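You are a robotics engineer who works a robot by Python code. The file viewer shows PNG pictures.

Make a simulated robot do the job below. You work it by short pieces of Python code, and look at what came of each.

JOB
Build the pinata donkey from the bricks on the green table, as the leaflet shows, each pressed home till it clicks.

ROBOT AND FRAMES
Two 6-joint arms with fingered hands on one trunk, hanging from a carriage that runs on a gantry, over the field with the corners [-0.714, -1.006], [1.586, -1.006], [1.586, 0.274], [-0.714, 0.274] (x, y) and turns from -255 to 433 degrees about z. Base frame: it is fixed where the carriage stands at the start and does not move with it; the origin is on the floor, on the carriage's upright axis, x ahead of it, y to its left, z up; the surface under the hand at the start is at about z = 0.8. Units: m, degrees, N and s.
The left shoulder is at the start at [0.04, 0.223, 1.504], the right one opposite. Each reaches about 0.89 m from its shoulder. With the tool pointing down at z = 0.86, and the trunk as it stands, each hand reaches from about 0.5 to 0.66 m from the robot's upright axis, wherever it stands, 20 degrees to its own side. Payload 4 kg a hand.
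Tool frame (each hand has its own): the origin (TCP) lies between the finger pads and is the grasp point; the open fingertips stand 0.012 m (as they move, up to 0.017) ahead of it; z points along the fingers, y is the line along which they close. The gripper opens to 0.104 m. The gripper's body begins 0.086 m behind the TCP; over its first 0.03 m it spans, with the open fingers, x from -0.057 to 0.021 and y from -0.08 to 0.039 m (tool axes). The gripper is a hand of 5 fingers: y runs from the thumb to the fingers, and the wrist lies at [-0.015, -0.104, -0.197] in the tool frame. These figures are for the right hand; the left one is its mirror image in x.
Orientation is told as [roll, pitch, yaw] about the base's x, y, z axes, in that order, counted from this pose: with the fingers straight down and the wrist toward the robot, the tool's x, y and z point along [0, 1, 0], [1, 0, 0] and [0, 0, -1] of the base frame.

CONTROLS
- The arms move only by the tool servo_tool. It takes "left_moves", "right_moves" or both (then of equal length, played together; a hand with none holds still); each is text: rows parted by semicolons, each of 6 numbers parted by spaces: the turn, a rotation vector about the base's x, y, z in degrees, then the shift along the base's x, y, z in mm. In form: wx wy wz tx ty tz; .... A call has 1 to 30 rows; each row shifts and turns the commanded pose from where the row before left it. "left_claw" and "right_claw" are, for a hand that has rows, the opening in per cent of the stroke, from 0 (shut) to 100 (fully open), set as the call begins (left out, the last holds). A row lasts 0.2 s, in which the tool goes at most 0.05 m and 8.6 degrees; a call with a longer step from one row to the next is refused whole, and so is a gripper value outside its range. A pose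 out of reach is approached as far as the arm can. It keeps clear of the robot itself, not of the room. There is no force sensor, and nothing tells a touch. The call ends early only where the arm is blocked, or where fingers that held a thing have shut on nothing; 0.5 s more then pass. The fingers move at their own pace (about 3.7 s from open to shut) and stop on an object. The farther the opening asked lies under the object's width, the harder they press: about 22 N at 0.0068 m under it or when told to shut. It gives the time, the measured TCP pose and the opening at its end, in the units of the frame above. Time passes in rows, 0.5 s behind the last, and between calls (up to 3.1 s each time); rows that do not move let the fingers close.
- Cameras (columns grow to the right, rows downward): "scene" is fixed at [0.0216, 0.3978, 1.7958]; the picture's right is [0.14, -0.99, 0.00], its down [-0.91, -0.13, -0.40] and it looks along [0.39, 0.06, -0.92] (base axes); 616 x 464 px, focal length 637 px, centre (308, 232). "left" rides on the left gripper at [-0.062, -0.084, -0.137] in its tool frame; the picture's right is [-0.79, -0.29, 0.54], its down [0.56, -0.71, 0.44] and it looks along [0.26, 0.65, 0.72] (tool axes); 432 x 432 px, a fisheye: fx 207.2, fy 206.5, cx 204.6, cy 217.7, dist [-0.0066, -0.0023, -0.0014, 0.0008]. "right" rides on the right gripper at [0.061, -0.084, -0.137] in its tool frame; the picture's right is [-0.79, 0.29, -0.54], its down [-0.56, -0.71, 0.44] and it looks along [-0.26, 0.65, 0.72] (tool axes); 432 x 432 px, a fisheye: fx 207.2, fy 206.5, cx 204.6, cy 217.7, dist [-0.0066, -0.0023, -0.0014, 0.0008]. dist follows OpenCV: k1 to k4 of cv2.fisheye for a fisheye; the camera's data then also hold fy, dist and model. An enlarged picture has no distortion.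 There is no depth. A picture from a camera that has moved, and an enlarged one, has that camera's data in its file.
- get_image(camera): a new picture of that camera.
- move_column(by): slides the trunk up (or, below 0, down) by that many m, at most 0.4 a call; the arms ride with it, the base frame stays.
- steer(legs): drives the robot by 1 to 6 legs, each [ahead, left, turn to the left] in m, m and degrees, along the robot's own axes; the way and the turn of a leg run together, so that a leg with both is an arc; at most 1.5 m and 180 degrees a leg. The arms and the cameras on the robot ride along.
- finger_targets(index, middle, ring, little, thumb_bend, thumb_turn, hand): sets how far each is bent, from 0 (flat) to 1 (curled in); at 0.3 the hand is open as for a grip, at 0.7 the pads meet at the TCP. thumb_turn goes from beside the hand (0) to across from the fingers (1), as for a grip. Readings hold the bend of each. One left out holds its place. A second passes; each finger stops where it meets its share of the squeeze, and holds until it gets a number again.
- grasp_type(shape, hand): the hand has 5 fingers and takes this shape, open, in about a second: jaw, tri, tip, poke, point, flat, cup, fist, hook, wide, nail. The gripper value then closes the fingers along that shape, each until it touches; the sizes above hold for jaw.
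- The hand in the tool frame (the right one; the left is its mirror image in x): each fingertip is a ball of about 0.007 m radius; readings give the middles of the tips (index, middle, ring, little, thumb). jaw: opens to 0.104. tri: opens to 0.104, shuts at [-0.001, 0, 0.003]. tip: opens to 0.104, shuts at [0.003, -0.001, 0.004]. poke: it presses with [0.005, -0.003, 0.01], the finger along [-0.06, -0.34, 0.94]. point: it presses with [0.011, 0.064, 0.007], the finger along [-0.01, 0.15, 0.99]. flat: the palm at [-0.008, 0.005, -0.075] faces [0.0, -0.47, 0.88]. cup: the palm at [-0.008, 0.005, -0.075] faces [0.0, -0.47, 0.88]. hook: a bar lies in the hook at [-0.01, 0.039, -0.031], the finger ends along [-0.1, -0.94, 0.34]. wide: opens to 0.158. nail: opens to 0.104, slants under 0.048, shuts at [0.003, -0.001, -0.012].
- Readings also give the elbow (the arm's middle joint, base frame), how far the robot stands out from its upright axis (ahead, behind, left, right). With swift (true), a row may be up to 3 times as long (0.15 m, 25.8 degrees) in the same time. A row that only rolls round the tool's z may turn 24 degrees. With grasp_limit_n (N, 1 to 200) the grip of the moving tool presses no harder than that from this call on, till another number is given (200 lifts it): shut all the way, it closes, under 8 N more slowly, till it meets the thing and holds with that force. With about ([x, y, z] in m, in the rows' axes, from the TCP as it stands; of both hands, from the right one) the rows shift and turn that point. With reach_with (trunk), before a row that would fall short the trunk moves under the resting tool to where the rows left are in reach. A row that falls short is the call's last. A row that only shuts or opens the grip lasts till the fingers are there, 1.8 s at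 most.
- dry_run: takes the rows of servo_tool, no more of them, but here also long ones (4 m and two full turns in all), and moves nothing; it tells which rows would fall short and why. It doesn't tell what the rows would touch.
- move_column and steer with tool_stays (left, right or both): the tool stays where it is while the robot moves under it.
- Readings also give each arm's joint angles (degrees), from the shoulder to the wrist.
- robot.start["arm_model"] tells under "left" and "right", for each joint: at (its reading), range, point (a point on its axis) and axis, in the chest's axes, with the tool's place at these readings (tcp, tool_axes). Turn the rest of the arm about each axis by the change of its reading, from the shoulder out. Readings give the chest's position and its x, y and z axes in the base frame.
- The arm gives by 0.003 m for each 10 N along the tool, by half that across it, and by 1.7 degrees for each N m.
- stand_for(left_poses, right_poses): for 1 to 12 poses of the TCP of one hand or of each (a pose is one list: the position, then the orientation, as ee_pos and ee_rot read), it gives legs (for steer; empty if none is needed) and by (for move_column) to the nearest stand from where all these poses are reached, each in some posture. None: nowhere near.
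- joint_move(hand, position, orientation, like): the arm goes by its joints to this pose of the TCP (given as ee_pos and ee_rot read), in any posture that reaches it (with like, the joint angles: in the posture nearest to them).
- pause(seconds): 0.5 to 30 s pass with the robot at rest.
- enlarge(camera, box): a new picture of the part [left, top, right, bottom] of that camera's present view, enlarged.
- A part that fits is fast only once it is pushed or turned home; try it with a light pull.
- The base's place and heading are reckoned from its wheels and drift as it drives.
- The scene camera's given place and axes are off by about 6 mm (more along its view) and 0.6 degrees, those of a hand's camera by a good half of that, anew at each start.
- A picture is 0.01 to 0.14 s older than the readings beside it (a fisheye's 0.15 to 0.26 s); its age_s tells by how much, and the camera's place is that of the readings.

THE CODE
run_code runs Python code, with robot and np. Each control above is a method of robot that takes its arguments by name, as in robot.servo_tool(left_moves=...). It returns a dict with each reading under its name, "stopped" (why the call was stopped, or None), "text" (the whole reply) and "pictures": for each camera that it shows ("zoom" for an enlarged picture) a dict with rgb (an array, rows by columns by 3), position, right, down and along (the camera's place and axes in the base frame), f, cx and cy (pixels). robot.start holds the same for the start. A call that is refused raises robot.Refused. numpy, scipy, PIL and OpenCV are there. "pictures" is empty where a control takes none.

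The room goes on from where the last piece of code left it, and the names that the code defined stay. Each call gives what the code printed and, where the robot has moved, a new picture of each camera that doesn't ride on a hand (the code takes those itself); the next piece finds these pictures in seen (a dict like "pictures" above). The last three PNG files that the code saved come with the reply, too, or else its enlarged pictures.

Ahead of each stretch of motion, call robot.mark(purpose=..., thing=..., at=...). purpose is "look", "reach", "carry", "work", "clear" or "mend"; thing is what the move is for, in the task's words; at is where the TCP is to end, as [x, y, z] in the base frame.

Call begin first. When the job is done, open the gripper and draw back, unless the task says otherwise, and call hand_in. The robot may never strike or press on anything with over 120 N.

Request:
begin()

```text
The code runs in /workdir/runs/start0.
clock: 0.0
left_ee_pos: [0.426, 0.4662, 1.0808]
left_ee_rot: [0.0, 0.1, 0.0]
left_gripper_width: 0.1033
left_shape: jaw
left_bend: [0.3, 0.3, 0.3, 0.3, 0.3, 0.98]
left_fingertips: [[-0.0112, 0.0584, 0.003], [0.0096, 0.0599, 0.0039], [0.0319, 0.059, 0.0001], [0.0552, 0.0552, -0.0181], [0.0006, -0.0599, 0.0021]]
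left_joint angles: [-19.5, 54.9, 0.0, 113.8, 35.7, -50.6, 25.3]
left_elbow: [0.0012, 0.5069, 1.3075]
right_ee_pos: [0.6374, 0.0017, 1.0067]
right_ee_rot: [0.0, 0.0, 0.0]
right_gripper_width: 0.1039
right_shape: jaw
right_bend: [0.3, 0.3, 0.3, 0.3, 0.3, 0.98]
right_fingertips: [[0.0107, 0.0574, 0.0021], [-0.0093, 0.0587, 0.004], [-0.0305, 0.0587, -0.0006], [-0.055, 0.0549, -0.0179], [0.0004, -0.0587, 0.0023]]
right_joint angles: [31.2, -16.1, 0.0, 58.4, 160.0, 54.0, -169.6]
right_elbow: [0.2373, -0.129, 1.2356]
trunk travel left (down, up): [-0.757, 0.043]
robot x, y, heading: [0.0027, 0.0039, -0.1]
stands out: [0.713, 0.094, 0.583, 0.292]
chest position: [0.0008, 0.0004, 1.5038]
chest axes: [[1.0, 0.0, 0.0], [0.0, 1.0, 0.0], [0.0, 0.0, 1.0]]
at 0 s; pictures: scene
```

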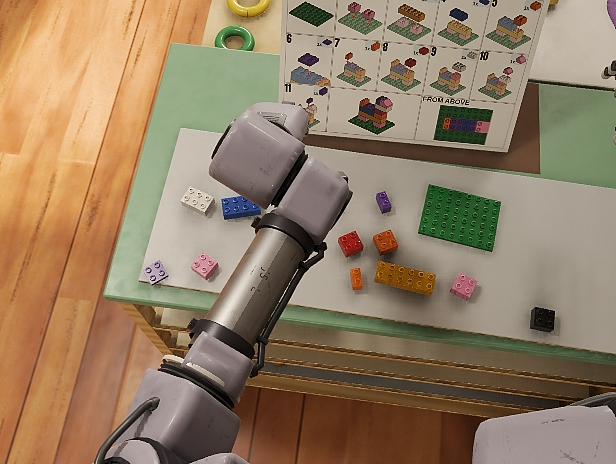

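```python
from PIL import Image
import json
def save(p,name):
    Image.fromarray(np.asarray(p['rgb']).astype(np.uint8)).save(name)
print({k:v for k,v in robot.start.items() if k not in('pictures','text')})
p=robot.start['pictures']['scene']; print({k:v for k,v in p.items() if k!='rgb'})
z=robot.enlarge(camera='scene',box=[270,0,550,165]); print(z['text']); save(z['pictures']['zoom'],'a.png')
print({k:v for k,v in z['pictures']['zoom'].items() if k!='rgb'}, z['pictures']['zoom']['rgb'].shape)
l=robot.get_image(camera='left'); save(l['pictures']['left'],'l.png')
r=robot.get_image(camera='right'); save(r['pictures']['right'],'r.png')
print(r['text'])
```

```text
{'stopped': None, 'clock': 0.0, 'left_ee_pos': [0.426, 0.4662, 1.0808], 'left_ee_rot': [0.0, 0.1, 0.0], 'left_gripper_width': 0.1033, 'left_shape': 'jaw', 'left_bend': [0.3, 0.3, 0.3, 0.3, 0.3, 0.98], 'left_fingertips': [[-0.0112, 0.0584, 0.003], [0.0096, 0.0599, 0.0039], [0.0319, 0.059, 0.0001], [0.0552, 0.0552, -0.0181], [0.0006, -0.0599, 0.0021]], 'left_joint angles': [-19.5, 54.9, 0.0, 113.8, 35.7, -50.6, 25.3], 'left_elbow': [0.0012, 0.5069, 1.3075], 'right_ee_pos': [0.6374, 0.0017, 1.0067], 'right_ee_rot': [0.0, 0.0, 0.0], 'right_gripper_width': 0.1039, 'right_shape': 'jaw', 'right_bend': [0.3, 0.3, 0.3, 0.3, 0.3, 0.98], 'right_fingertips': [[0.0107, 0.0574, 0.0021], [-0.0093, 0.0587, 0.004], [-0.0305, 0.0587, -0.0006], [-0.055, 0.0549, -0.0179], [0.0004, -0.0587, 0.0023]], 'right_joint angles': [31.2, -16.1, 0.0, 58.4, 160.0, 54.0, -169.6], 'right_elbow': [0.2373, -0.129, 1.2356], 'trunk travel left (down, up)': [-0.757, 0.043], 'robot x, y, heading': [0.0027, 0.0039, -0.1], 'stands out': [0.713, 0.094, 0.583, 0.292], 'chest position': [0.0008, 0.0004, 1.5038], 'chest axes': [[1.0, 0.0, 0.0], [0.0, 1.0, 0.0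], [0.0, 0.0, 1.0]], 'arm_model': {'left': {'at': [-19.5, 54.87, 0.0, 113.84, 35.73, -50.63, 25.32], 'range': [[-66.0, 170.0], [-23.0, 147.0], [0.0, 0.0], [2.0, 144.0], [-164.0, 164.0], [-115.0, 115.0], [-172.0, 172.0]], 'point': [[0.04, 0.1523, 0.0], [0.04, 0.223, 0.0], [0.0202, 0.3074, -0.056], [0.0024, 0.5044, -0.1967], [0.1015, 0.4944, -0.2243], [0.3203, 0.4815, -0.2263], [0.3534, 0.4815, -0.2703]], 'axis': [[0.0, -1.0, 0.0], [0.9426, 0.0, -0.3338], [0.0, 0.0, 0.0], [-0.273, -0.5754, -0.771], [-0.9398, 0.3306, 0.0861], [-0.3415, -0.9039, -0.2574], [-0.6018, 0.0, 0.7986]], 'slides': [False, False, False, False, False, False, False], 'tcp': [0.4247, 0.4666, -0.4236], 'tool_axes': [[0.0, 1.0, 0.0], [1.0, 0.0, 0.0], [0.0, 0.0, -1.0]]}, 'right': {'at': [31.15, -16.11, 0.0, 58.39, 160.05, 54.01, -169.64], 'range': [[-66.0, 170.0], [-23.0, 147.0], [0.0, 0.0], [2.0, 144.0], [-164.0, 164.0], [-115.0, 115.0], [-172.0, 172.0]], 'point': [[0.04, -0.1524, 0.0], [0.04, -0.223, 0.0], [0.0913, -0.1943, -0.0849], [0.2369, -0.1275, -0.2673], [0.334, -0.106, -0.2957], [0.5328, -0.0139, -0.3004], [0.5659, -0.0139, -0.3444]], 'axis': [[0.0, -1.0, 0.0], [-0.8558, 0.0, -0.5173], [0.0, 0.0, 0.0], [0.1435, -0.9607, -0.2374], [0.9893, 0.1454, 0.0097], [-0.1435, 0.9837, -0.1083], [0.6019, -0.0001, -0.7986]], 'slides': [False, False, False, False, False, False, False], 'tcp': [0.6372, 0.0011, -0.4977], 'tool_axes': [[0.0, 1.0, -0.0001], [1.0, 0.0, 0.0001], [0.0001, -0.0001, -1.0]]}}}
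{'position': array([0.0216, 0.3978, 1.7958]), 'right': array([ 0.1393, -0.9902,  0.    ]), 'down': array([-0.9081, -0.1277, -0.3988]), 'along': array([ 0.3949,  0.0556, -0.917 ]), 'f': 637.4, 'cx': 308.0, 'cy': 232.0, 'age_s': 0.083}
2.20 times; it has an f, cx and cy of its own
{'position': array([0.0216, 0.3978, 1.7958]), 'right': array([ 0.1393, -0.9902,  0.    ]), 'down': array([-0.9081, -0.1277, -0.3988]), 'along': array([ 0.3949,  0.0556, -0.917 ]), 'f': 1402.3, 'cx': 83.6, 'cy': 510.4, 'age_s': 0.083} (464, 616, 3)
taken
at 0 s; pictures: a.png, l.png, r.png
```

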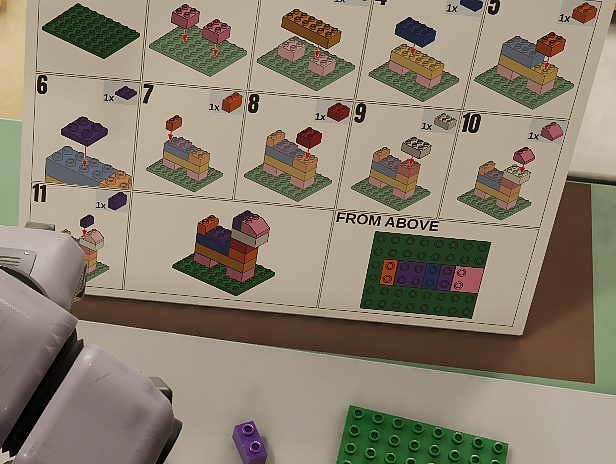

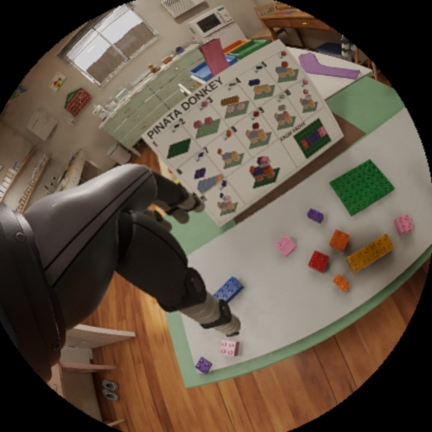

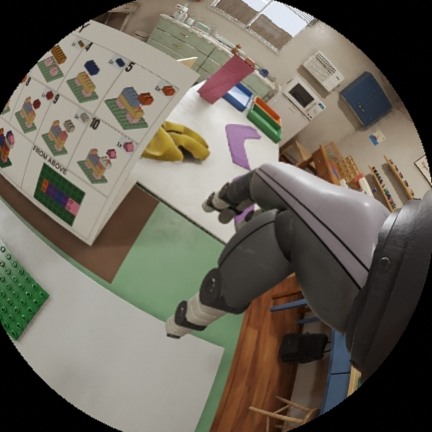

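```python
def zoom(cam,box,name=None):
    z=robot.enlarge(camera=cam,box=[int(b) for b in box])['pictures']['zoom']
    if name: save(z,name)
    return z
zoom('scene',[278,0,388,82],'a.png');zoom('scene',[380,0,490,82],'b.png');zoom('scene',[440,0,550,82],'c.png')
```

```text
at 0 s; pictures: a.png, b.png, c.png
```

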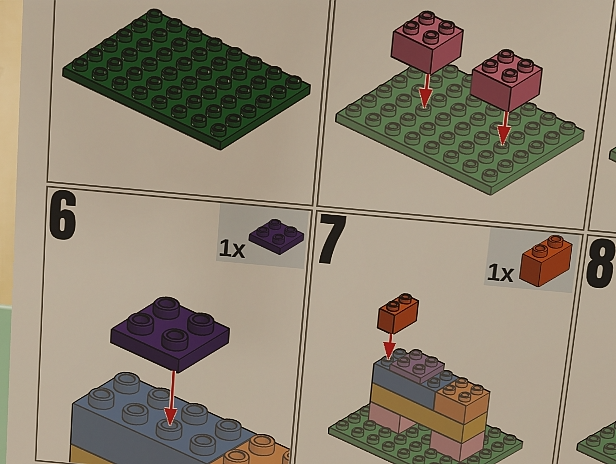

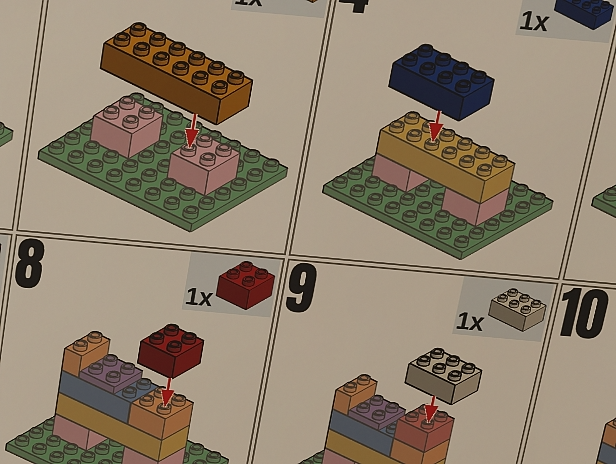

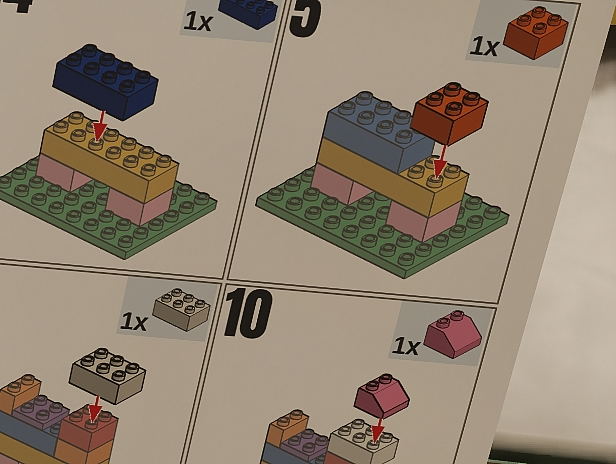

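```python
zoom('scene',[278,60,381,137],'a.png');zoom('scene',[325,65,428,142],'b.png');zoom('scene',[415,78,518,155],'c.png')
```

```text
at 0 s; pictures: a.png, b.png, c.png
```

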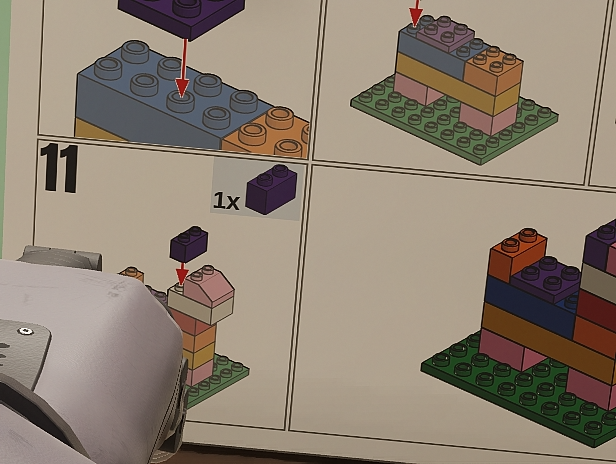

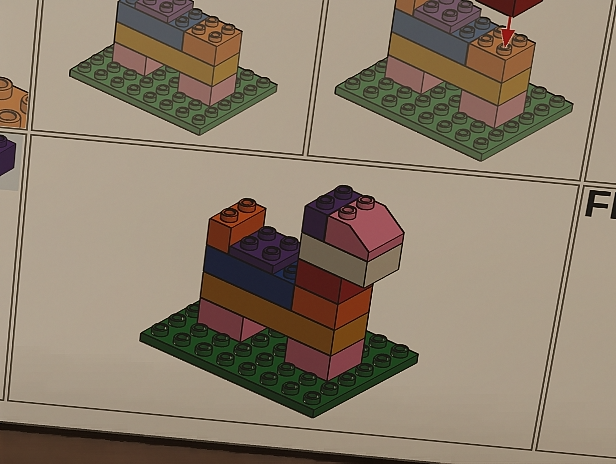

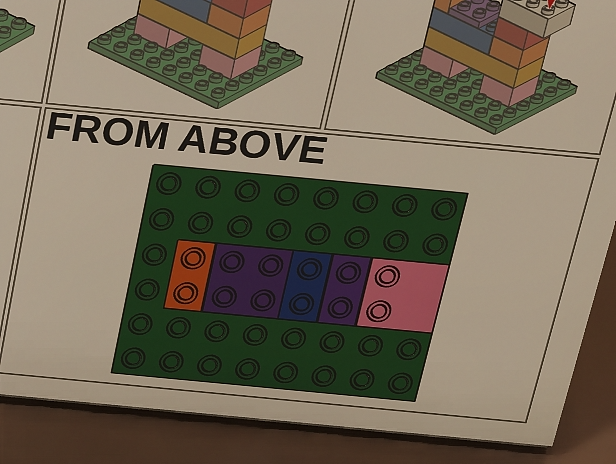

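```python
zoom('scene',[135,175,285,290],'a.png');zoom('scene',[325,185,475,300],'b.png');zoom('scene',[400,175,600,340],'c.png')
```

```text
at 0 s; pictures: a.png, b.png, c.png
```

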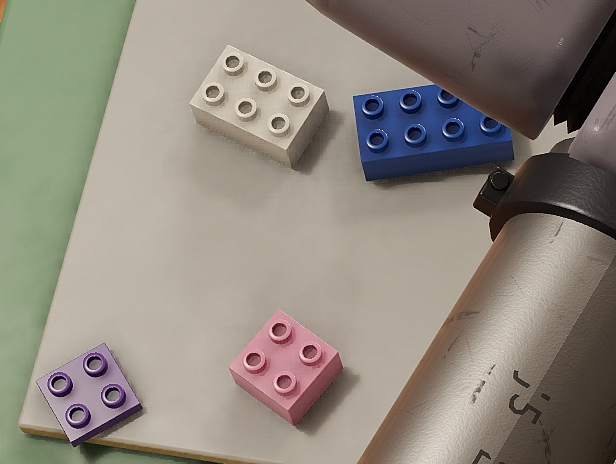

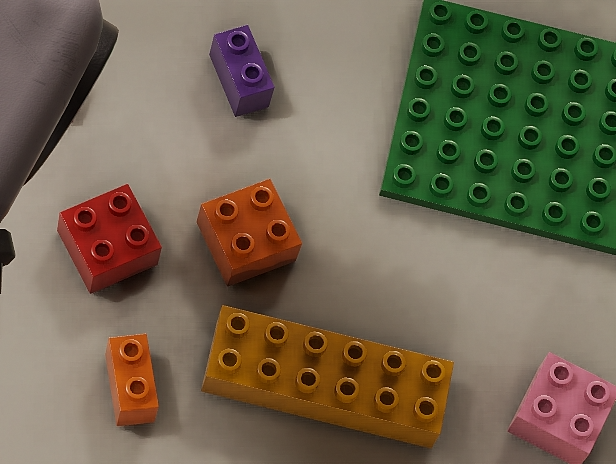

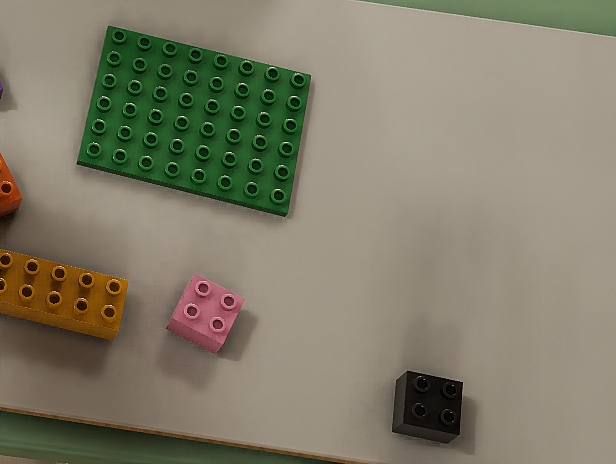

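```python
zl1=zoom('left',[135,30,315,210],'a.png');zl2=zoom('left',[255,195,355,295],'b.png');zl3=zoom('left',[175,270,285,380],'c.png')
for z in (zl1,zl2,zl3): print({k:v for k,v in z.items() if k!='rgb'}, z['rgb'].shape)
print({k:v for k,v in l['pictures']['left'].items() if k!='rgb'})
```

```text
{'position': array([0.3399, 0.4053, 1.216 ]), 'right': array([-0.289 , -0.7881, -0.5435]), 'down': array([-0.7047,  0.5594, -0.4364]), 'along': array([ 0.6479,  0.257 , -0.717 ]), 'f': 283.8, 'cx': 159.1, 'cy': 442.4, 'age_s': 0.196} (432, 432, 3)
{'position': array([0.3399, 0.4053, 1.216 ]), 'right': array([-0.289 , -0.7881, -0.5435]), 'down': array([-0.7047,  0.5594, -0.4364]), 'along': array([ 0.6479,  0.257 , -0.717 ]), 'f': 612.1, 'cx': -152.7, 'cy': 106.7, 'age_s': 0.196} (432, 432, 3)
{'position': array([0.3399, 0.4053, 1.216 ]), 'right': array([-0.289 , -0.7881, -0.5435]), 'down': array([-0.7047,  0.5594, -0.4364]), 'along': array([ 0.6479,  0.257 , -0.717 ]), 'f': 520.9, 'cx': 124.0, 'cy': -135.9, 'age_s': 0.196} (432, 432, 3)
{'position': array([0.3399, 0.4053, 1.216 ]), 'right': array([-0.289 , -0.7881, -0.5435]), 'down': array([-0.7047,  0.5594, -0.4364]), 'along': array([ 0.6479,  0.257 , -0.717 ]), 'f': 207.2, 'cx': 204.6, 'cy': 217.7, 'fy': 206.5, 'dist': array([-0.0066, -0.0023, -0.0014,  0.0008]), 'model': 'fisheye', 'age_s': 0.196}
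at 0 s; pictures: a.png, b.png, c.png
```

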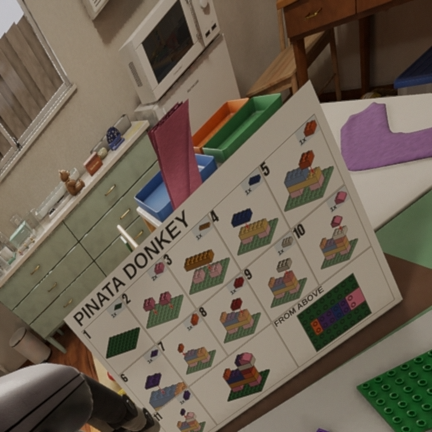

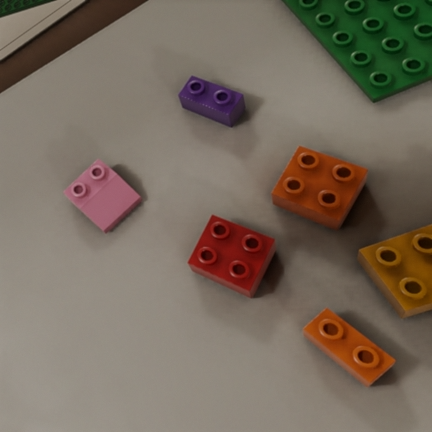

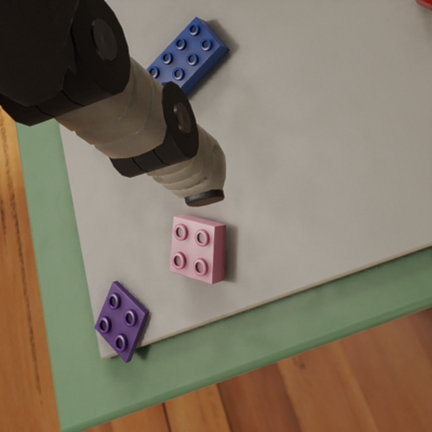

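```python
import cv2, pickle
from scipy.spatial.transform import Rotation as Rot
from scipy.optimize import least_squares, minimize
from scipy import ndimage as ndi
zs_base=zoom('scene',[408,178,511,255],'a.png')
zl_base=zoom('left',[326,150,400,224],'b.png')
zr_base=zoom('right',[0,240,100,340],'c.png')
for z in (zs_base,zl_base,zr_base): print({k:v for k,v in z.items() if k!='rgb'}, z['rgb'].shape)
import os; print(os.listdir('.'))
```

```text
{'position': array([0.0216, 0.3978, 1.7958]), 'right': array([ 0.1393, -0.9902,  0.    ]), 'down': array([-0.9081, -0.1277, -0.3988]), 'along': array([ 0.3949,  0.0556, -0.917 ]), 'f': 3812.1, 'cx': -598.1, 'cy': 324.7, 'age_s': 0.083} (464, 616, 3)
{'position': array([0.3399, 0.4053, 1.216 ]), 'right': array([-0.289 , -0.7881, -0.5435]), 'down': array([-0.7047,  0.5594, -0.4364]), 'along': array([ 0.6479,  0.257 , -0.717 ]), 'f': 519.7, 'cx': -346.3, 'cy': 339.2, 'age_s': 0.196} (432, 432, 3)
{'position': array([0.5521, 0.0637, 1.1434]), 'right': array([ 0.2892, -0.7889,  0.5422]), 'down': array([-0.7052, -0.5586, -0.4366]), 'along': array([ 0.6473, -0.2561, -0.7179]), 'f': 213.3, 'cx': 457.2, 'cy': -25.6, 'age_s': 0.201} (432, 432, 3)
['now.json', '.link', 'r.png', '.new', 'a.png', '.mark', 'c.png', '.shown', 'l.png', 'printed.txt', 'pics', 'b.png']
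at 0 s; pictures: a.png, b.png, c.png
```

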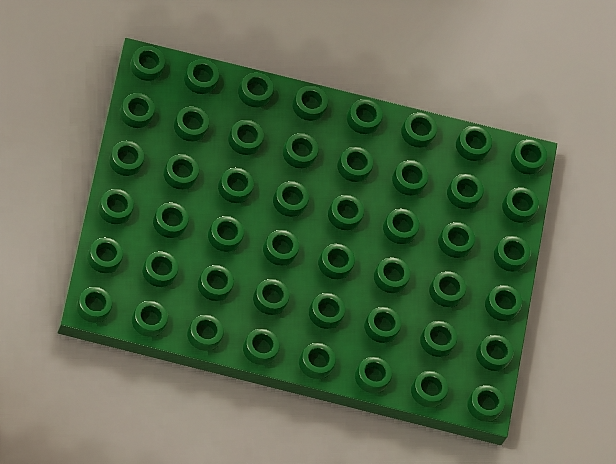

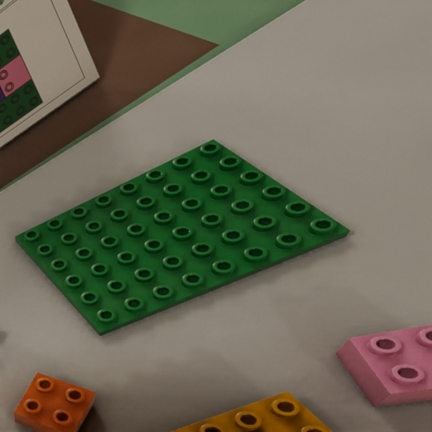

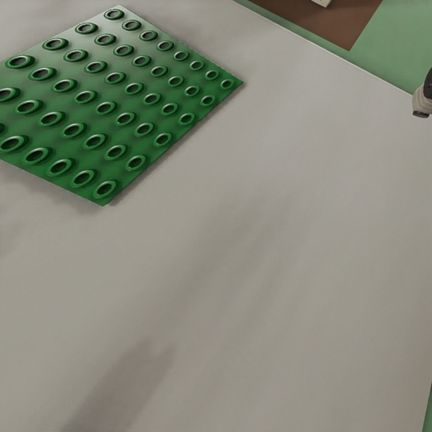

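```python
lib=r'''
import numpy as np, cv2
from PIL import Image
from scipy.spatial.transform import Rotation as Rot
from scipy.optimize import least_squares, minimize
from scipy import ndimage as ndi
def camR(p):
    M=np.stack([p['right'],p['down'],p['along']],1).astype(float)
    u,s,vt=np.linalg.svd(M); return u@vt
def proj(p,P):
    P=np.atleast_2d(P); c=(P-np.asarray(p['position']))@camR(p)
    if p.get('model')=='fisheye':
        r=np.hypot(c[:,0],c[:,1]); th=np.arctan2(r,c[:,2]); k=p['dist']
        td=th*(1+k[0]*th**2+k[1]*th**4+k[2]*th**6+k[3]*th**8)
        return np.stack([p['cx']+p['f']*td*c[:,0]/r,p['cy']+p['fy']*td*c[:,1]/r],1)
    return np.stack([p['cx']+p['f']*c[:,0]/c[:,2],p['cy']+p.get('fy',p['f'])*c[:,1]/c[:,2]],1)
def ray(p,uv):
    uv=np.atleast_2d(uv).astype(float)
    x=(uv[:,0]-p['cx'])/p['f']; y=(uv[:,1]-p['cy'])/p.get('fy',p['f'])
    if p.get('model')=='fisheye':
        td=np.hypot(x,y); th=td.copy(); k=p['dist']
        for i in range(10): th=td/(1+k[0]*th**2+k[1]*th**4+k[2]*th**6+k[3]*th**8)
        d=np.stack([np.sin(th)*x/td,np.sin(th)*y/td,np.cos(th)],1)
    else: d=np.stack([x,y,np.ones_like(x)],1)
    d=d@camR(p).T
    return d/np.linalg.norm(d,axis=1,keepdims=True)
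def onz(p,uv,z):
    d=ray(p,uv); o=np.asarray(p['position']); return o+d*((z-o[2])/d[:,2:3])
def tri(obs):
    A=np.zeros((3,3));b=np.zeros(3)
    for p,uv in obs:
        d=ray(p,uv)[0]; M=np.eye(3)-np.outer(d,d); A+=M; b+=M@np.asarray(p['position'])
    X=np.linalg.solve(A,b)
    return X,[float(np.linalg.norm(np.cross(X-p['position'],ray(p,uv)[0]))) for p,uv in obs]
'''
open('lib1.py','w').write(lib); exec(lib)
np.set_printoptions(precision=4,suppress=True,linewidth=150)
S=[(148,60),(529,153),(487,400),(95,301)]
L=[(31,235),(210,148),(323,225),(106,315)]
R_=[(114,13),(226,84),(105,187),None]
for s,l_,r_ in zip(S,L,R_):
    print(tri([(zs_base,s),(zl_base,l_)]), tri([(zl_base,l_),(zr_base,r_)]) if r_ else '')
for zz in (0.8,0.81):
    P=onz(zs_base,S,zz); print(P, np.linalg.norm(P-np.roll(P,1,0),axis=1))
    P=onz(zl_base,L,zz); print(P, np.linalg.norm(P-np.roll(P,1,0),axis=1))
```

```text
(array([0.5277, 0.264 , 0.8762]), [0.003863183580871077, 0.0038631835808708897]) (array([0.563 , 0.2402, 0.8208]), [0.00047291896687049053, 0.00047291896687054686])
(array([0.5254, 0.155 , 0.8545]), [0.003883323039610361, 0.0038833230396101213]) (array([0.5467, 0.1299, 0.8209]), [0.0007746440373235849, 0.0007746440373237074])
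(array([0.4557, 0.1605, 0.8445]), [0.005283103506188896, 0.005283103506188966]) (array([0.4685, 0.1412, 0.8204]), [0.0005040318998989654, 0.0005040318998990172])
(array([0.4659, 0.2683, 0.8557]), [0.006246009466390121, 0.006246009466390215]) 
[[0.5649 0.253  0.8   ]
 [0.5499 0.1415 0.8   ]
 [0.4702 0.1515 0.8   ]
 [0.4853 0.2631 0.8   ]] [0.0802 0.1125 0.0804 0.1127]
[[0.5753 0.2317 0.8   ]
 [0.5584 0.1157 0.8   ]
 [0.4755 0.1279 0.8   ]
 [0.4926 0.2435 0.8   ]] [0.0835 0.1172 0.0838 0.1168]
[[0.5595 0.2544 0.81  ]
 [0.5446 0.144  0.81  ]
 [0.4656 0.1539 0.81  ]
 [0.4807 0.2645 0.81  ]] [0.0794 0.1114 0.0796 0.1116]
[[0.5696 0.2359 0.81  ]
 [0.5532 0.1227 0.81  ]
 [0.4722 0.1346 0.81  ]
 [0.4889 0.2474 0.81  ]] [0.0815 0.1144 0.0818 0.114 ]
at 0 s; pictures: none, as the robot has not moved
```

```python
zoom('left',[180,285,260,365],'a.png');zoom('left',[150,165,225,240],'b.png');zoom('left',[298,225,358,285],'c.png')
```

```text
at 0 s; pictures: a.png, b.png, c.png
```

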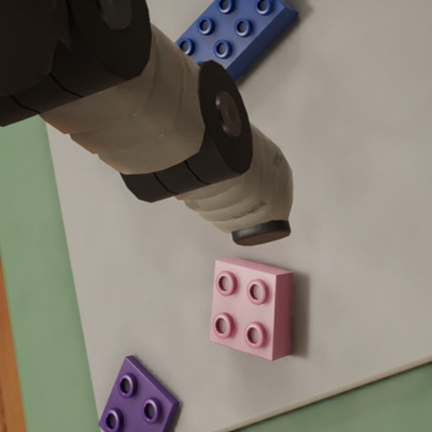

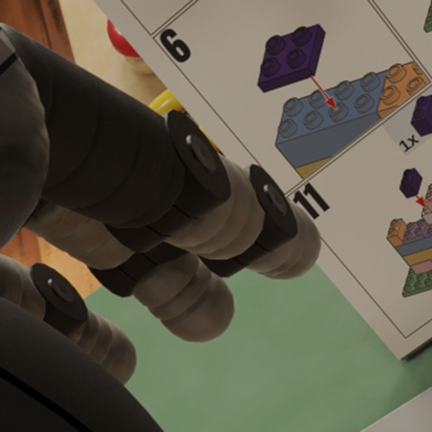

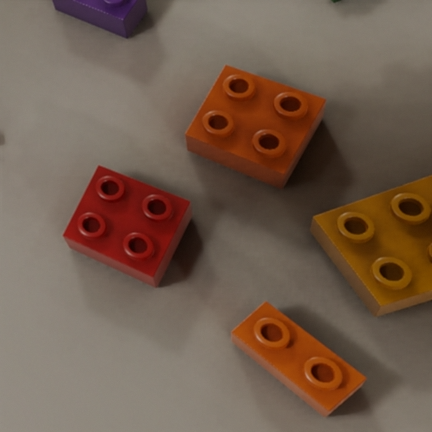

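```python
lib2=r'''
G=dict(ro=0.0047,ri=0.003,sh=0.0045,gap=0.0001,P=0.016)
def T_(pos,R=None):
    T=np.eye(4); T[:3,3]=pos
    if R is not None: T[:3,:3]=R
    return T
def Rz(d): return Rot.from_euler('z',d,degrees=True).as_matrix()
def Txyz(x,y,z,yaw): return T_([x,y,z],Rz(yaw))
def app(T,P): return np.asarray(P)@T[:3,:3].T+T[:3,3]
def desc(T): return np.round(np.r_[T[:3,3]*1000,Rot.from_matrix(T[:3,:3]).as_euler('xyz',degrees=True)],2)
def studs(m):
    n,w=m['n'],m['w']; P=G['P']
    return [((i-(n-1)/2)*P,(j-(w-1)/2)*P) for i in range(1 if m.get('slope') else n) for j in range(w)]
def planes(m):
    a=m['n']*G['P']/2-G['gap']; b=m['w']*G['P']/2-G['gap']; h=m['h']
    pl=[([1,0,0],a),([-1,0,0],a),([0,1,0],b),([0,-1,0],b),([0,0,1],h),([0,0,-1],0)]
    if m.get('slope'):
        lo=m['lo']; x0=m.get('x0',0); nrm=np.array([h-lo,0,a-x0]); nrm/=np.linalg.norm(nrm); pl.append((nrm,nrm@[x0,0,h]))
    return np.array([p[0] for p in pl],float),np.array([p[1] for p in pl])
def edges(m,step=0.0015,nc=20):
    a=m['n']*G['P']/2-G['gap']; b=m['w']*G['P']/2-G['gap']; h=m['h']
    Ps=[];Ts=[];K=[]
    def seg(p,q,k,L=None):
        p=np.array(p,float);q=np.array(q,float); n=max(3,int(round((L or np.linalg.norm(q-p))/step)))
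        for t in (np.arange(n)+0.5)/n: Ps.append(p+(q-p)*t); Ts.append((q-p)/np.linalg.norm(q-p)); K.append(k)
    prof=[(-a,0),(a,0),(a,h),(-a,h)] if not m.get('slope') else [(-a,0),(a,0),(a,m['lo']),(m.get('x0',0),h),(-a,h)]
    for i,(x,z) in enumerate(prof):
        x2,z2=prof[(i+1)%len(prof)]
        seg((x,-b,z),(x,b,z),2 if z==0 else 0,m['w']*0.016)
        for s in(-b,b): seg((x,s,z),(x2,s,z2),2 if z==0 and z2==0 else (1 if x==x2 else 0),(0.012 if m['n']<7 else 0.004) if x==x2 else (m['n']*0.016 if not m.get('slope') else 0.02))
    for (x,y) in studs(m):
        for r,k in((G['ro'],3),(G['ri'],4)):
            for t in np.arange(nc)*2*np.pi/nc:
                Ps.append([x+r*np.cos(t),y+r*np.sin(t),h+G['sh']]);Ts.append([-np.sin(t),np.cos(t),0]);K.append(k)
    return np.array(Ps),np.array(Ts),np.array(K)
def occl(m,T,C,Pw,eps=0.00015):
    Ti=np.linalg.inv(T); o=app(Ti,Pw); c=app(Ti,C); d=c-o
    N,D=planes(m); D=D-eps
    den=d@N.T; num=D-o@N.T
    with np.errstate(all='ignore'):
        t=num/den
        t0=np.max(np.where(den<0,t,0),1).clip(0); t1=np.min(np.where(den>0,t,1),1)
        hit=t0<t1
        for (x,y) in studs(m):
            ox=o[:,:2]-[x,y]; A=(d[:,:2]**2).sum(1);B=(ox*d[:,:2]).sum(1);Cc=(ox**2).sum(1)-(G['ro']-eps)**2
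            ds=B*B-A*Cc; s=np.sqrt(np.maximum(ds,0)); ta=(-B-s)/A; tb=(-B+s)/A
            za=(m['h']-o[:,2])/d[:,2]; zb=(m['h']+G['sh']-eps-o[:,2])/d[:,2]
            lo=np.maximum.reduce([ta,np.minimum(za,zb),0*ta]); hi=np.minimum(tb,np.maximum(za,zb))
            hit|=(ds>0)&(lo<hi)
    return hit
def visible(p,m,T,others=(),kinds=None,mask=None):
    P,Tn,K=edges(m); Pw=app(T,P); C=np.asarray(p['position'])
    v=~occl(m,T,C,Pw)
    for (m2,T2) in others: v&=~occl(m2,T2,C,Pw,eps=-0.0003 if abs(T2[2,3]-T[2,3])>0.021 else 0.0002)
    uv=proj(p,Pw); H,W=p['rgb'].shape[:2]
    v&=(uv[:,0]>4)&(uv[:,0]<W-4)&(uv[:,1]>4)&(uv[:,1]<H-4)&(((Pw-C)@camR(p))[:,2]>0)
    if kinds is not None: v&=np.isin(K,kinds)
    if mask is not None:
        ii=np.clip(uv.astype(int),0,[W-1,H-1]); v&=mask[ii[:,1],ii[:,0]]
    return np.where(v)[0]
def fimg(p):
    if '_f' not in p:
        im=np.asarray(p['rgb']).astype(np.float32); p['_f']=cv2.GaussianBlur(np.sqrt(im+4)*16,(0,0),0.7)
    return p['_f']
def search(p,m,T,idx,rng,thr=1.5):
    P,Tn,K=edges(m); Pw=app(T,P[idx]); uv=proj(p,Pw); t=proj(p,Pw+1e-5*Tn[idx]@T[:3,:3].T)-uv
    t/=np.linalg.norm(t,axis=1,keepdims=True); n=np.stack([-t[:,1],t[:,0]],1)
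    s=np.arange(-rng-1,rng+1.01,0.25); im=fimg(p); V=0
    for o in(-1,0,1):
        q=uv[:,None]+n[:,None]*s[None,:,None]+t[:,None]*o-0.5
        V=V+cv2.remap(im,q[...,0].astype(np.float32),q[...,1].astype(np.float32),cv2.INTER_CUBIC,borderMode=cv2.BORDER_REPLICATE)/3
    g=np.linalg.norm(V[:,4:]-V[:,:-4],axis=2); s=s[2:-2]
    pk=np.zeros_like(g,bool); pk[:,1:-1]=(g[:,1:-1]>=g[:,2:])&(g[:,1:-1]>g[:,:-2])&(g[:,1:-1]>thr)
    sc=np.where(pk,np.sqrt(g)*np.exp(-0.5*(s/(0.8*rng))**2),0); j=sc.argmax(1); ok=sc.max(1)>0
    j=j.clip(1,len(s)-2); r=np.arange(len(j)); a,b,c=g[r,j-1],g[r,j],g[r,j+1]
    off=s[j]+0.25*np.clip(0.5*(a-c)/(a-2*b+c-1e-9),-1,1)
    return dict(idx=idx[ok],uv=(uv+n*off[:,None])[ok],n=n[ok],w=np.clip(b[ok]/8,0.2,1))
def delta(T,x):
    T2=T.copy(); T2[:3,3]+=np.asarray(x[:3])*1e-3; T2[:3,:3]=Rot.from_rotvec(np.radians(x[3:6])).as_matrix()@T[:3,:3]; return T2
def fit(ps,parts,T,dof=(0,1,5),others=(),rngs=(6,4,3,2,1.5),kinds=None,masks=None,prior=None,verbose=False):
    # parts: list of (model, T relative to the fitted frame)
    if isinstance(parts,dict): parts=[(parts,np.eye(4))]
    if isinstance(ps,dict): ps=[ps]
    T0=T.copy(); E=[edges(m)[0] for m,_ in parts]
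    for rng in rngs:
        ob=[]
        for ip,p in enumerate(ps):
            for k,(m,Tr) in enumerate(parts):
                oth=list(others)+[(m2,T@T2) for k2,(m2,T2) in enumerate(parts) if k2!=k]
                mk=masks(p,m) if masks else None
                idx=visible(p,m,T@Tr,oth,kinds,mk)
                if len(idx)>2:
                    o=search(p,m,T@Tr,idx,rng)
                    if len(o['idx']): o['P']=app(Tr,E[k][o['idx']]); o['p']=p; o['m']=m; ob.append(o)
        def res(v):
            x=np.zeros(6); x[list(dof)]=v; T2=delta(T,x)
            r=[((proj(o['p'],app(T2,o['P']))-o['uv'])*o['n']).sum(1)*o['w'] for o in ob]
            return np.concatenate(r)
        sol=least_squares(res,np.zeros(len(dof)),loss='cauchy',f_scale=max(0.4,rng/4))
        x=np.zeros(6); x[list(dof)]=sol.x; T=delta(T,x)
    r=sol.fun
    sd=np.sqrt(np.diag(np.linalg.pinv(sol.jac.T@sol.jac)))*np.median(abs(r))*1.5
    info=dict(n=len(r),med=round(float(np.median(abs(r))),3),sd=np.round(sd,3),ob=ob)
    if verbose: print(desc(T),info['n'],info['med'],info['sd'])
    return T,info
def overlay(p,items,name=None,sc=2,masks=None):
    im=cv2.resize(np.asarray(p['rgb']).astype(np.uint8),None,fx=sc,fy=sc,interpolation=cv2.INTER_CUBIC)
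    im=(255*(im/255.)**0.75).astype(np.uint8)
    for k,(m,T) in enumerate(items):
        idx=visible(p,m,T,[it for k2,it in enumerate(items) if k2!=k],mask=masks(p,m) if masks else None)
        if len(idx)==0: continue
        for u in proj(p,app(T,edges(m)[0][idx])): cv2.circle(im,(int((u[0]*sc-0.5)*16),int((u[1]*sc-0.5)*16)),14,(0,255,255),-1,cv2.LINE_AA,4)
    if name: Image.fromarray(im).save(name)
    return im
def init_from(p,m,uvs,ids,ztop):
    P=onz(p,uvs,ztop)[:,:2]; Q=np.array(studs(m))[list(ids)]
    a=P-P.mean(0); b=Q-Q.mean(0); ang=np.arctan2((b[:,0]*a[:,1]-b[:,1]*a[:,0]).sum(),(a*b).sum())
    R=Rz(np.degrees(ang)); c=P.mean(0)-R[:2,:2]@Q.mean(0)
    return T_([c[0],c[1],ztop-m['h']-G['sh']],R)
'''
open('lib2.py','w').write(lib2); exec(lib2)
M=dict(base=dict(n=8,w=6,h=0.006,c='green'))
Tb=init_from(zs_base,M['base'],S,[5,47,42,0],0.805); print(desc(Tb))
Tb_s,inf=fit(zs_base,M['base'],Tb,dof=(0,1,2,3,4,5),kinds=(3,4),rngs=(3,2,2),verbose=True)
overlay(zs_base,[(M['base'],Tb_s)],'a.png')
Tb=init_from(zl_base,M['base'],L,[5,47,42,0],0.818); print(desc(Tb))
Tb_l,inf=fit(zl_base,M['base'],Tb,dof=(0,1,2,5),kinds=(3,4),rngs=(2,2,1.5),verbose=True)
overlay(zl_base,[(M['base'],Tb_l)],'b.png')
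```

```text
[515.08 203.23 794.5    0.     0.   -97.54]
[513.2  203.68 798.14  -0.38   0.57 -97.39] 1919 0.25 [0.073 0.03  0.142 0.025 0.026 0.011]
[517.41 189.47 807.5    0.     0.   -98.3 ]
[517.6  189.2  807.25   0.     0.   -98.3 ] 1916 0.357 [0.085 0.112 0.197 0.025]
at 0 s; pictures: a.png, b.png
```

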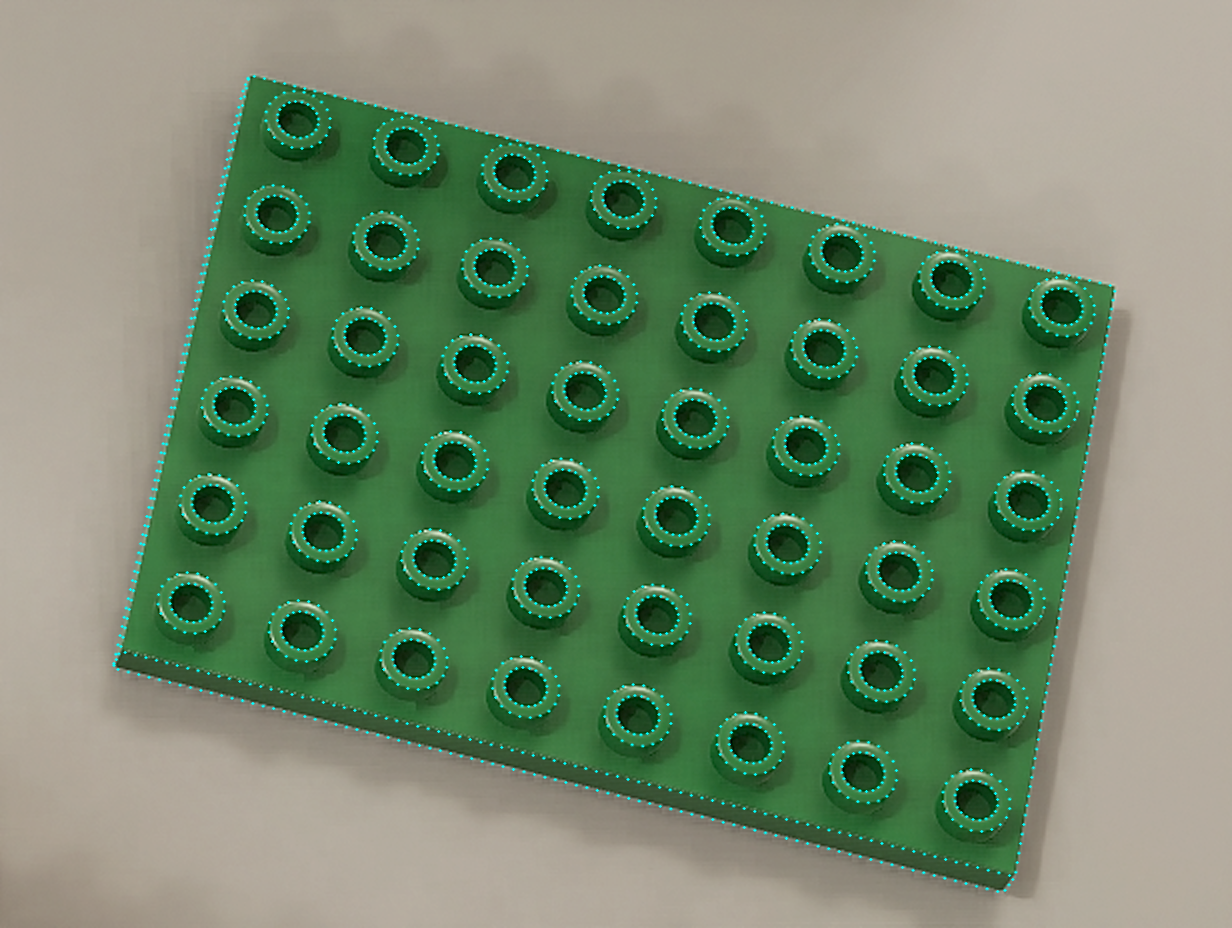

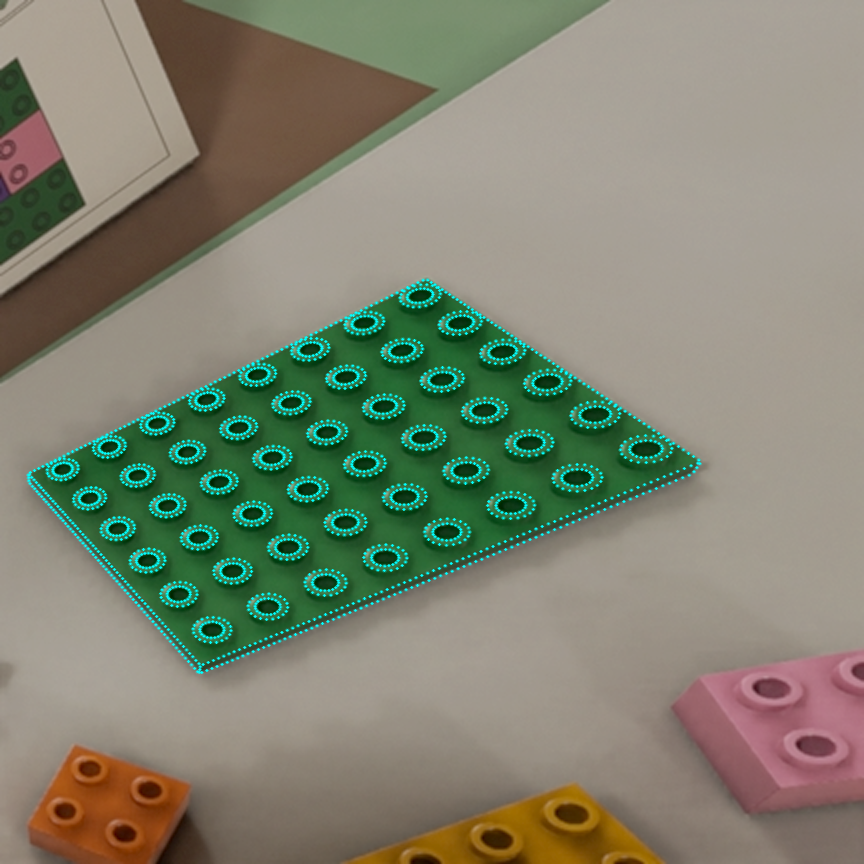

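```python
H=0.0192
M.update(pinkA=dict(n=2,w=2,h=H,c='pink'),pinkB=dict(n=2,w=2,h=H,c='pink'),yellow=dict(n=6,w=2,h=H,c='yellow'),blue=dict(n=4,w=2,h=H,c='blue'),
 orange=dict(n=2,w=2,h=H,c='orange'),plate=dict(n=2,w=2,h=0.0064,c='purple'),tail=dict(n=1,w=2,h=H,c='orange'),red=dict(n=2,w=2,h=H,c='red'),
 white=dict(n=3,w=2,h=H,c='white'),slope=dict(n=2,w=2,h=H,slope=True,lo=0.006,c='pink'),ear=dict(n=1,w=2,h=H,c='purple'),black=dict(n=2,w=2,h=H,c='black'))
sc0=robot.start['pictures']['scene']; l0=l['pictures']['left']; r0=r['pictures']['right']
za=zoom('scene',[135,175,285,290]);zb=zoom('scene',[325,185,475,300]);zc=zoom('scene',[400,175,600,340])
zt=0.798+H+0.0045
ini=dict(white=(za,[(213,92),(233,63),(299,93),(279,123)],[0,1,5,4]),
blue=(za,[(376,138),(372,104),(410,99),(453,128)],[0,1,3,4]),
pinkA=(za,[(254,360),(280,330),(310,351),(285,382)],[0,1,3,2]),
plate=(za,[(77,415),(59,383),(94,362),(112,394)],[0,1,3,2]),
ear=(zb,[(252,72),(238,40)],[0,1]),
red=(zb,[(102,250),(84,216),(119,201),(136,234)],[0,1,3,2]),
orange=(zb,[(242,243),(226,208),(261,195),(277,229)],[0,1,3,2]),
tail=(zb,[(136,386),(131,348)],[0,1]),
yellow=(zb,[(229,358),(237,322),(433,370),(426,407)],[0,1,11,10]),
pinkB=(zc,[(192,311),(203,287),(229,300),(217,324)],[0,1,3,2]),
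black=(zc,[(419,410),(422,383),(451,388),(449,416)],[0,1,3,2]))
def azoom(cam,full,P,rad,name=None):
    c=proj(full,P)[0]; d=np.linalg.norm(np.asarray(P)-full['position']); h=full['f']*rad/d
    Hh,W=full['rgb'].shape[:2]; h=max(h,Hh/12); w=h*W/Hh
    c=np.clip(c,[w,h],[W-w,Hh-h])
    return zoom(cam,np.round([c[0]-w,c[1]-h,c[0]+w,c[1]+h]),name)
Ts={};ZS={};ims=[]
for k,(p,uv,ids) in ini.items():
    T=init_from(p,M[k],uv,ids,0.798+M[k]['h']+0.0045)
    ZS[k]=azoom('scene',sc0,T[:3,3],0.05)
    print(k,end=' ');Ts[k],inf=fit(ZS[k],M[k],T,rngs=(3,2,2),verbose=True)
    im=overlay(ZS[k],[(M[k],Ts[k])]); ims.append(im[464-190:464+150,616-200:616+200])
ims.append(0*ims[0])
Image.fromarray(np.vstack([np.hstack(ims[i:i+4]) for i in(0,4,8)])).save('a.png')
```

```text
white [ 477.62  653.39  798.      0.      0.   -109.08] 423 0.347 [0.018 0.02  0.064]
blue [478.09 577.89 798.     0.     0.   -72.48] 488 0.348 [0.019 0.019 0.053]
pinkA [ 362.47  618.02  798.      0.      0.   -118.56] 308 0.296 [0.016 0.017 0.071]
plate [341.73 697.23 798.     0.     0.   -49.51] 315 0.375 [0.023 0.023 0.094]
ear [519.98 336.27 798.     0.     0.   -63.96] 200 0.356 [0.034 0.025 0.146]
red [434.96 383.64 798.     0.     0.   -57.38] 310 0.307 [0.018 0.016 0.074]
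orange [445.8  326.41 798.     0.     0.   -60.48] 310 0.42 [0.027 0.025 0.12 ]
tail [374.58 367.59 798.     0.     0.   -75.12] 201 0.262 [0.023 0.014 0.076]
yellow [387.12 289.27 798.     0.     0.   -96.8 ] 760 0.36 [0.012 0.014 0.024]
pinkB [ 386.26  193.31  798.      0.      0.   -111.53] 312 0.341 [0.02  0.019 0.083]
black [347.94  66.18 798.     0.     0.   -94.77] 310 0.56 [0.045 0.039 0.166]
at 0 s; pictures: a.png
```

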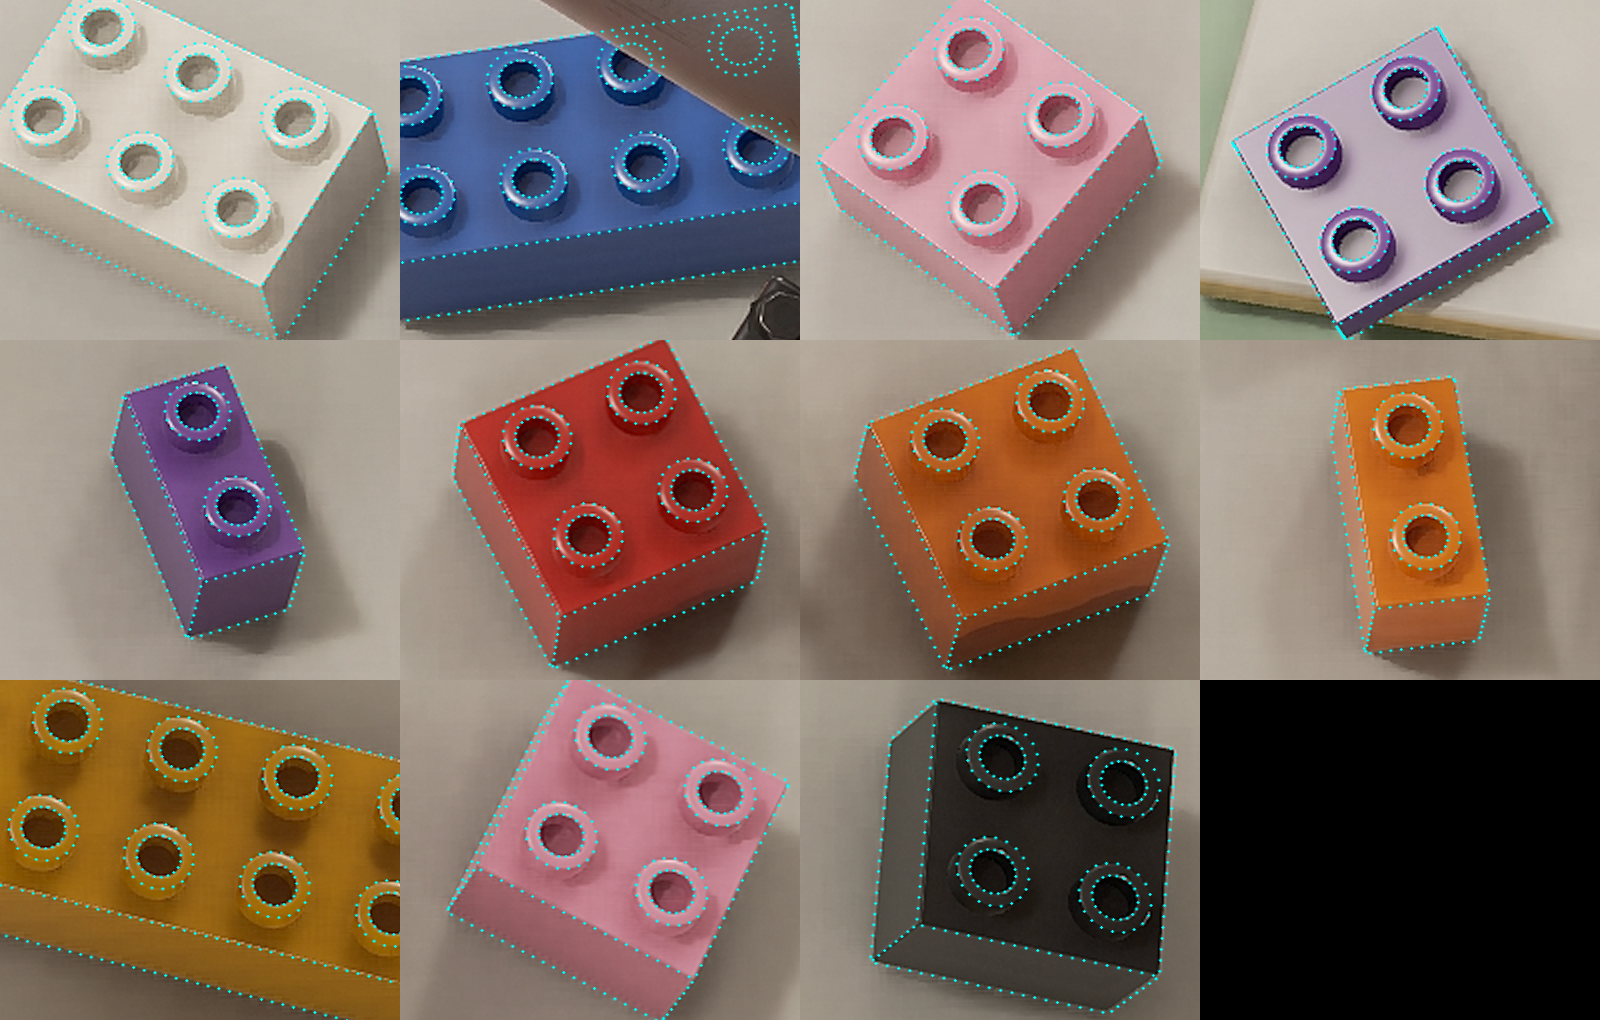

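```python
M['plate']['h']=0.0096
Ts['plate'],_=fit(ZS['plate'],M['plate'],init_from(za,M['plate'],ini['plate'][1],ini['plate'][2],0.798+0.0096+0.0045),verbose=True)
Ts['base'],_=fit(zs_base,M['base'],init_from(zs_base,M['base'],S,[5,47,42,0],0.798+0.0105),rngs=(3,2,2),verbose=True)
Tl={};ZL={};ims=[]
Tl['base'],_=fit(zl_base,M['base'],Tb_l,dof=(0,1,2,5),rngs=(2,2),verbose=True)
A=Tl['base']@np.linalg.inv(Ts['base'])
for k in ['pinkA','plate','ear','red','orange','tail','yellow','pinkB','slope']:
    T=A@Ts[k] if k!='slope' else init_from(zl2,M['slope'],[(79,189),(97,172)],[0,1],0.8073+H+0.0045)
    ZL[k]=azoom('left',l0,T[:3,3]+[0,0,0.01],0.06)
    print(k,desc(T),end=' ');Tl[k],inf=fit(ZL[k],M[k],T,rngs=(12,10,8,6,4,3,2,2),verbose=True)
    im=overlay(ZL[k],[(M[k],Tl[k])]); ims.append(im[432-200:432+200,432-200:432+200])
Image.fromarray(np.vstack([np.hstack(ims[i:i+3]) for i in(0,3,6)])).save('a.png')
Tr_b,_=fit(zr_base,M['base'],init_from(zr_base,M['base'],R_[:3],[5,47,42],0.82),dof=(0,1,2,5),rngs=(3,2,2),verbose=True)
overlay(zr_base,[(M['base'],Tr_b)],'b.png');
```

```text
[340.69 696.23 798.     0.     0.   -49.47] 305 0.354 [0.023 0.023 0.097]
[513.33 203.55 798.     0.     0.   -97.55] 2374 0.423 [0.01  0.01  0.013]
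[517.91 188.7  806.54   0.     0.   -98.3 ] 2352 0.311 [0.044 0.059 0.103 0.017]
pinkA [ 372.48  605.11  806.54    0.      0.   -119.31] [ 371.31  604.76  806.54    0.      0.   -119.21] 308 0.452 [0.048 0.064 0.214]
plate [351.72 683.59 806.54   0.     0.   -50.22] [351.66 680.94 806.54   0.     0.   -49.6 ] 300 0.628 [0.097 0.1   0.434]
ear [526.3  321.32 806.54   0.     0.   -64.71] [526.01 321.84 806.54   0.     0.   -64.93] 200 0.41 [0.054 0.051 0.257]
red [441.9  369.79 806.54   0.     0.   -58.13] [441.12 370.51 806.54   0.     0.   -58.04] 308 0.352 [0.027 0.031 0.118]
orange [451.99 312.43 806.54   0.     0.   -61.23] [451.4  313.1  806.54   0.     0.   -60.88] 308 0.375 [0.032 0.042 0.159]
tail [381.31 354.54 806.54   0.     0.   -75.86] [380.68 355.35 806.54   0.     0.   -75.66] 198 0.381 [0.041 0.044 0.261]
yellow [392.83 276.06 806.54   0.     0.   -97.55] [392.27 277.   806.54   0.     0.   -97.49] 759 0.411 [0.024 0.035 0.045]
pinkB [ 390.72  180.12  806.54    0.      0.   -112.28] [ 389.66  181.1   806.54    0.      0.   -111.57] 310 0.272 [0.12  0.113 0.526]
slope [ 508.04  409.12  807.3     0.      0.   -166.5 ] [ 508.34  409.49  807.3     0.      0.   -166.62] 254 0.405 [0.04  0.038 0.181]
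[514.22 190.25 809.25   0.     0.   -97.97] 2114 0.347 [0.024 0.043 0.112 0.021]
at 0 s; pictures: a.png, b.png
```

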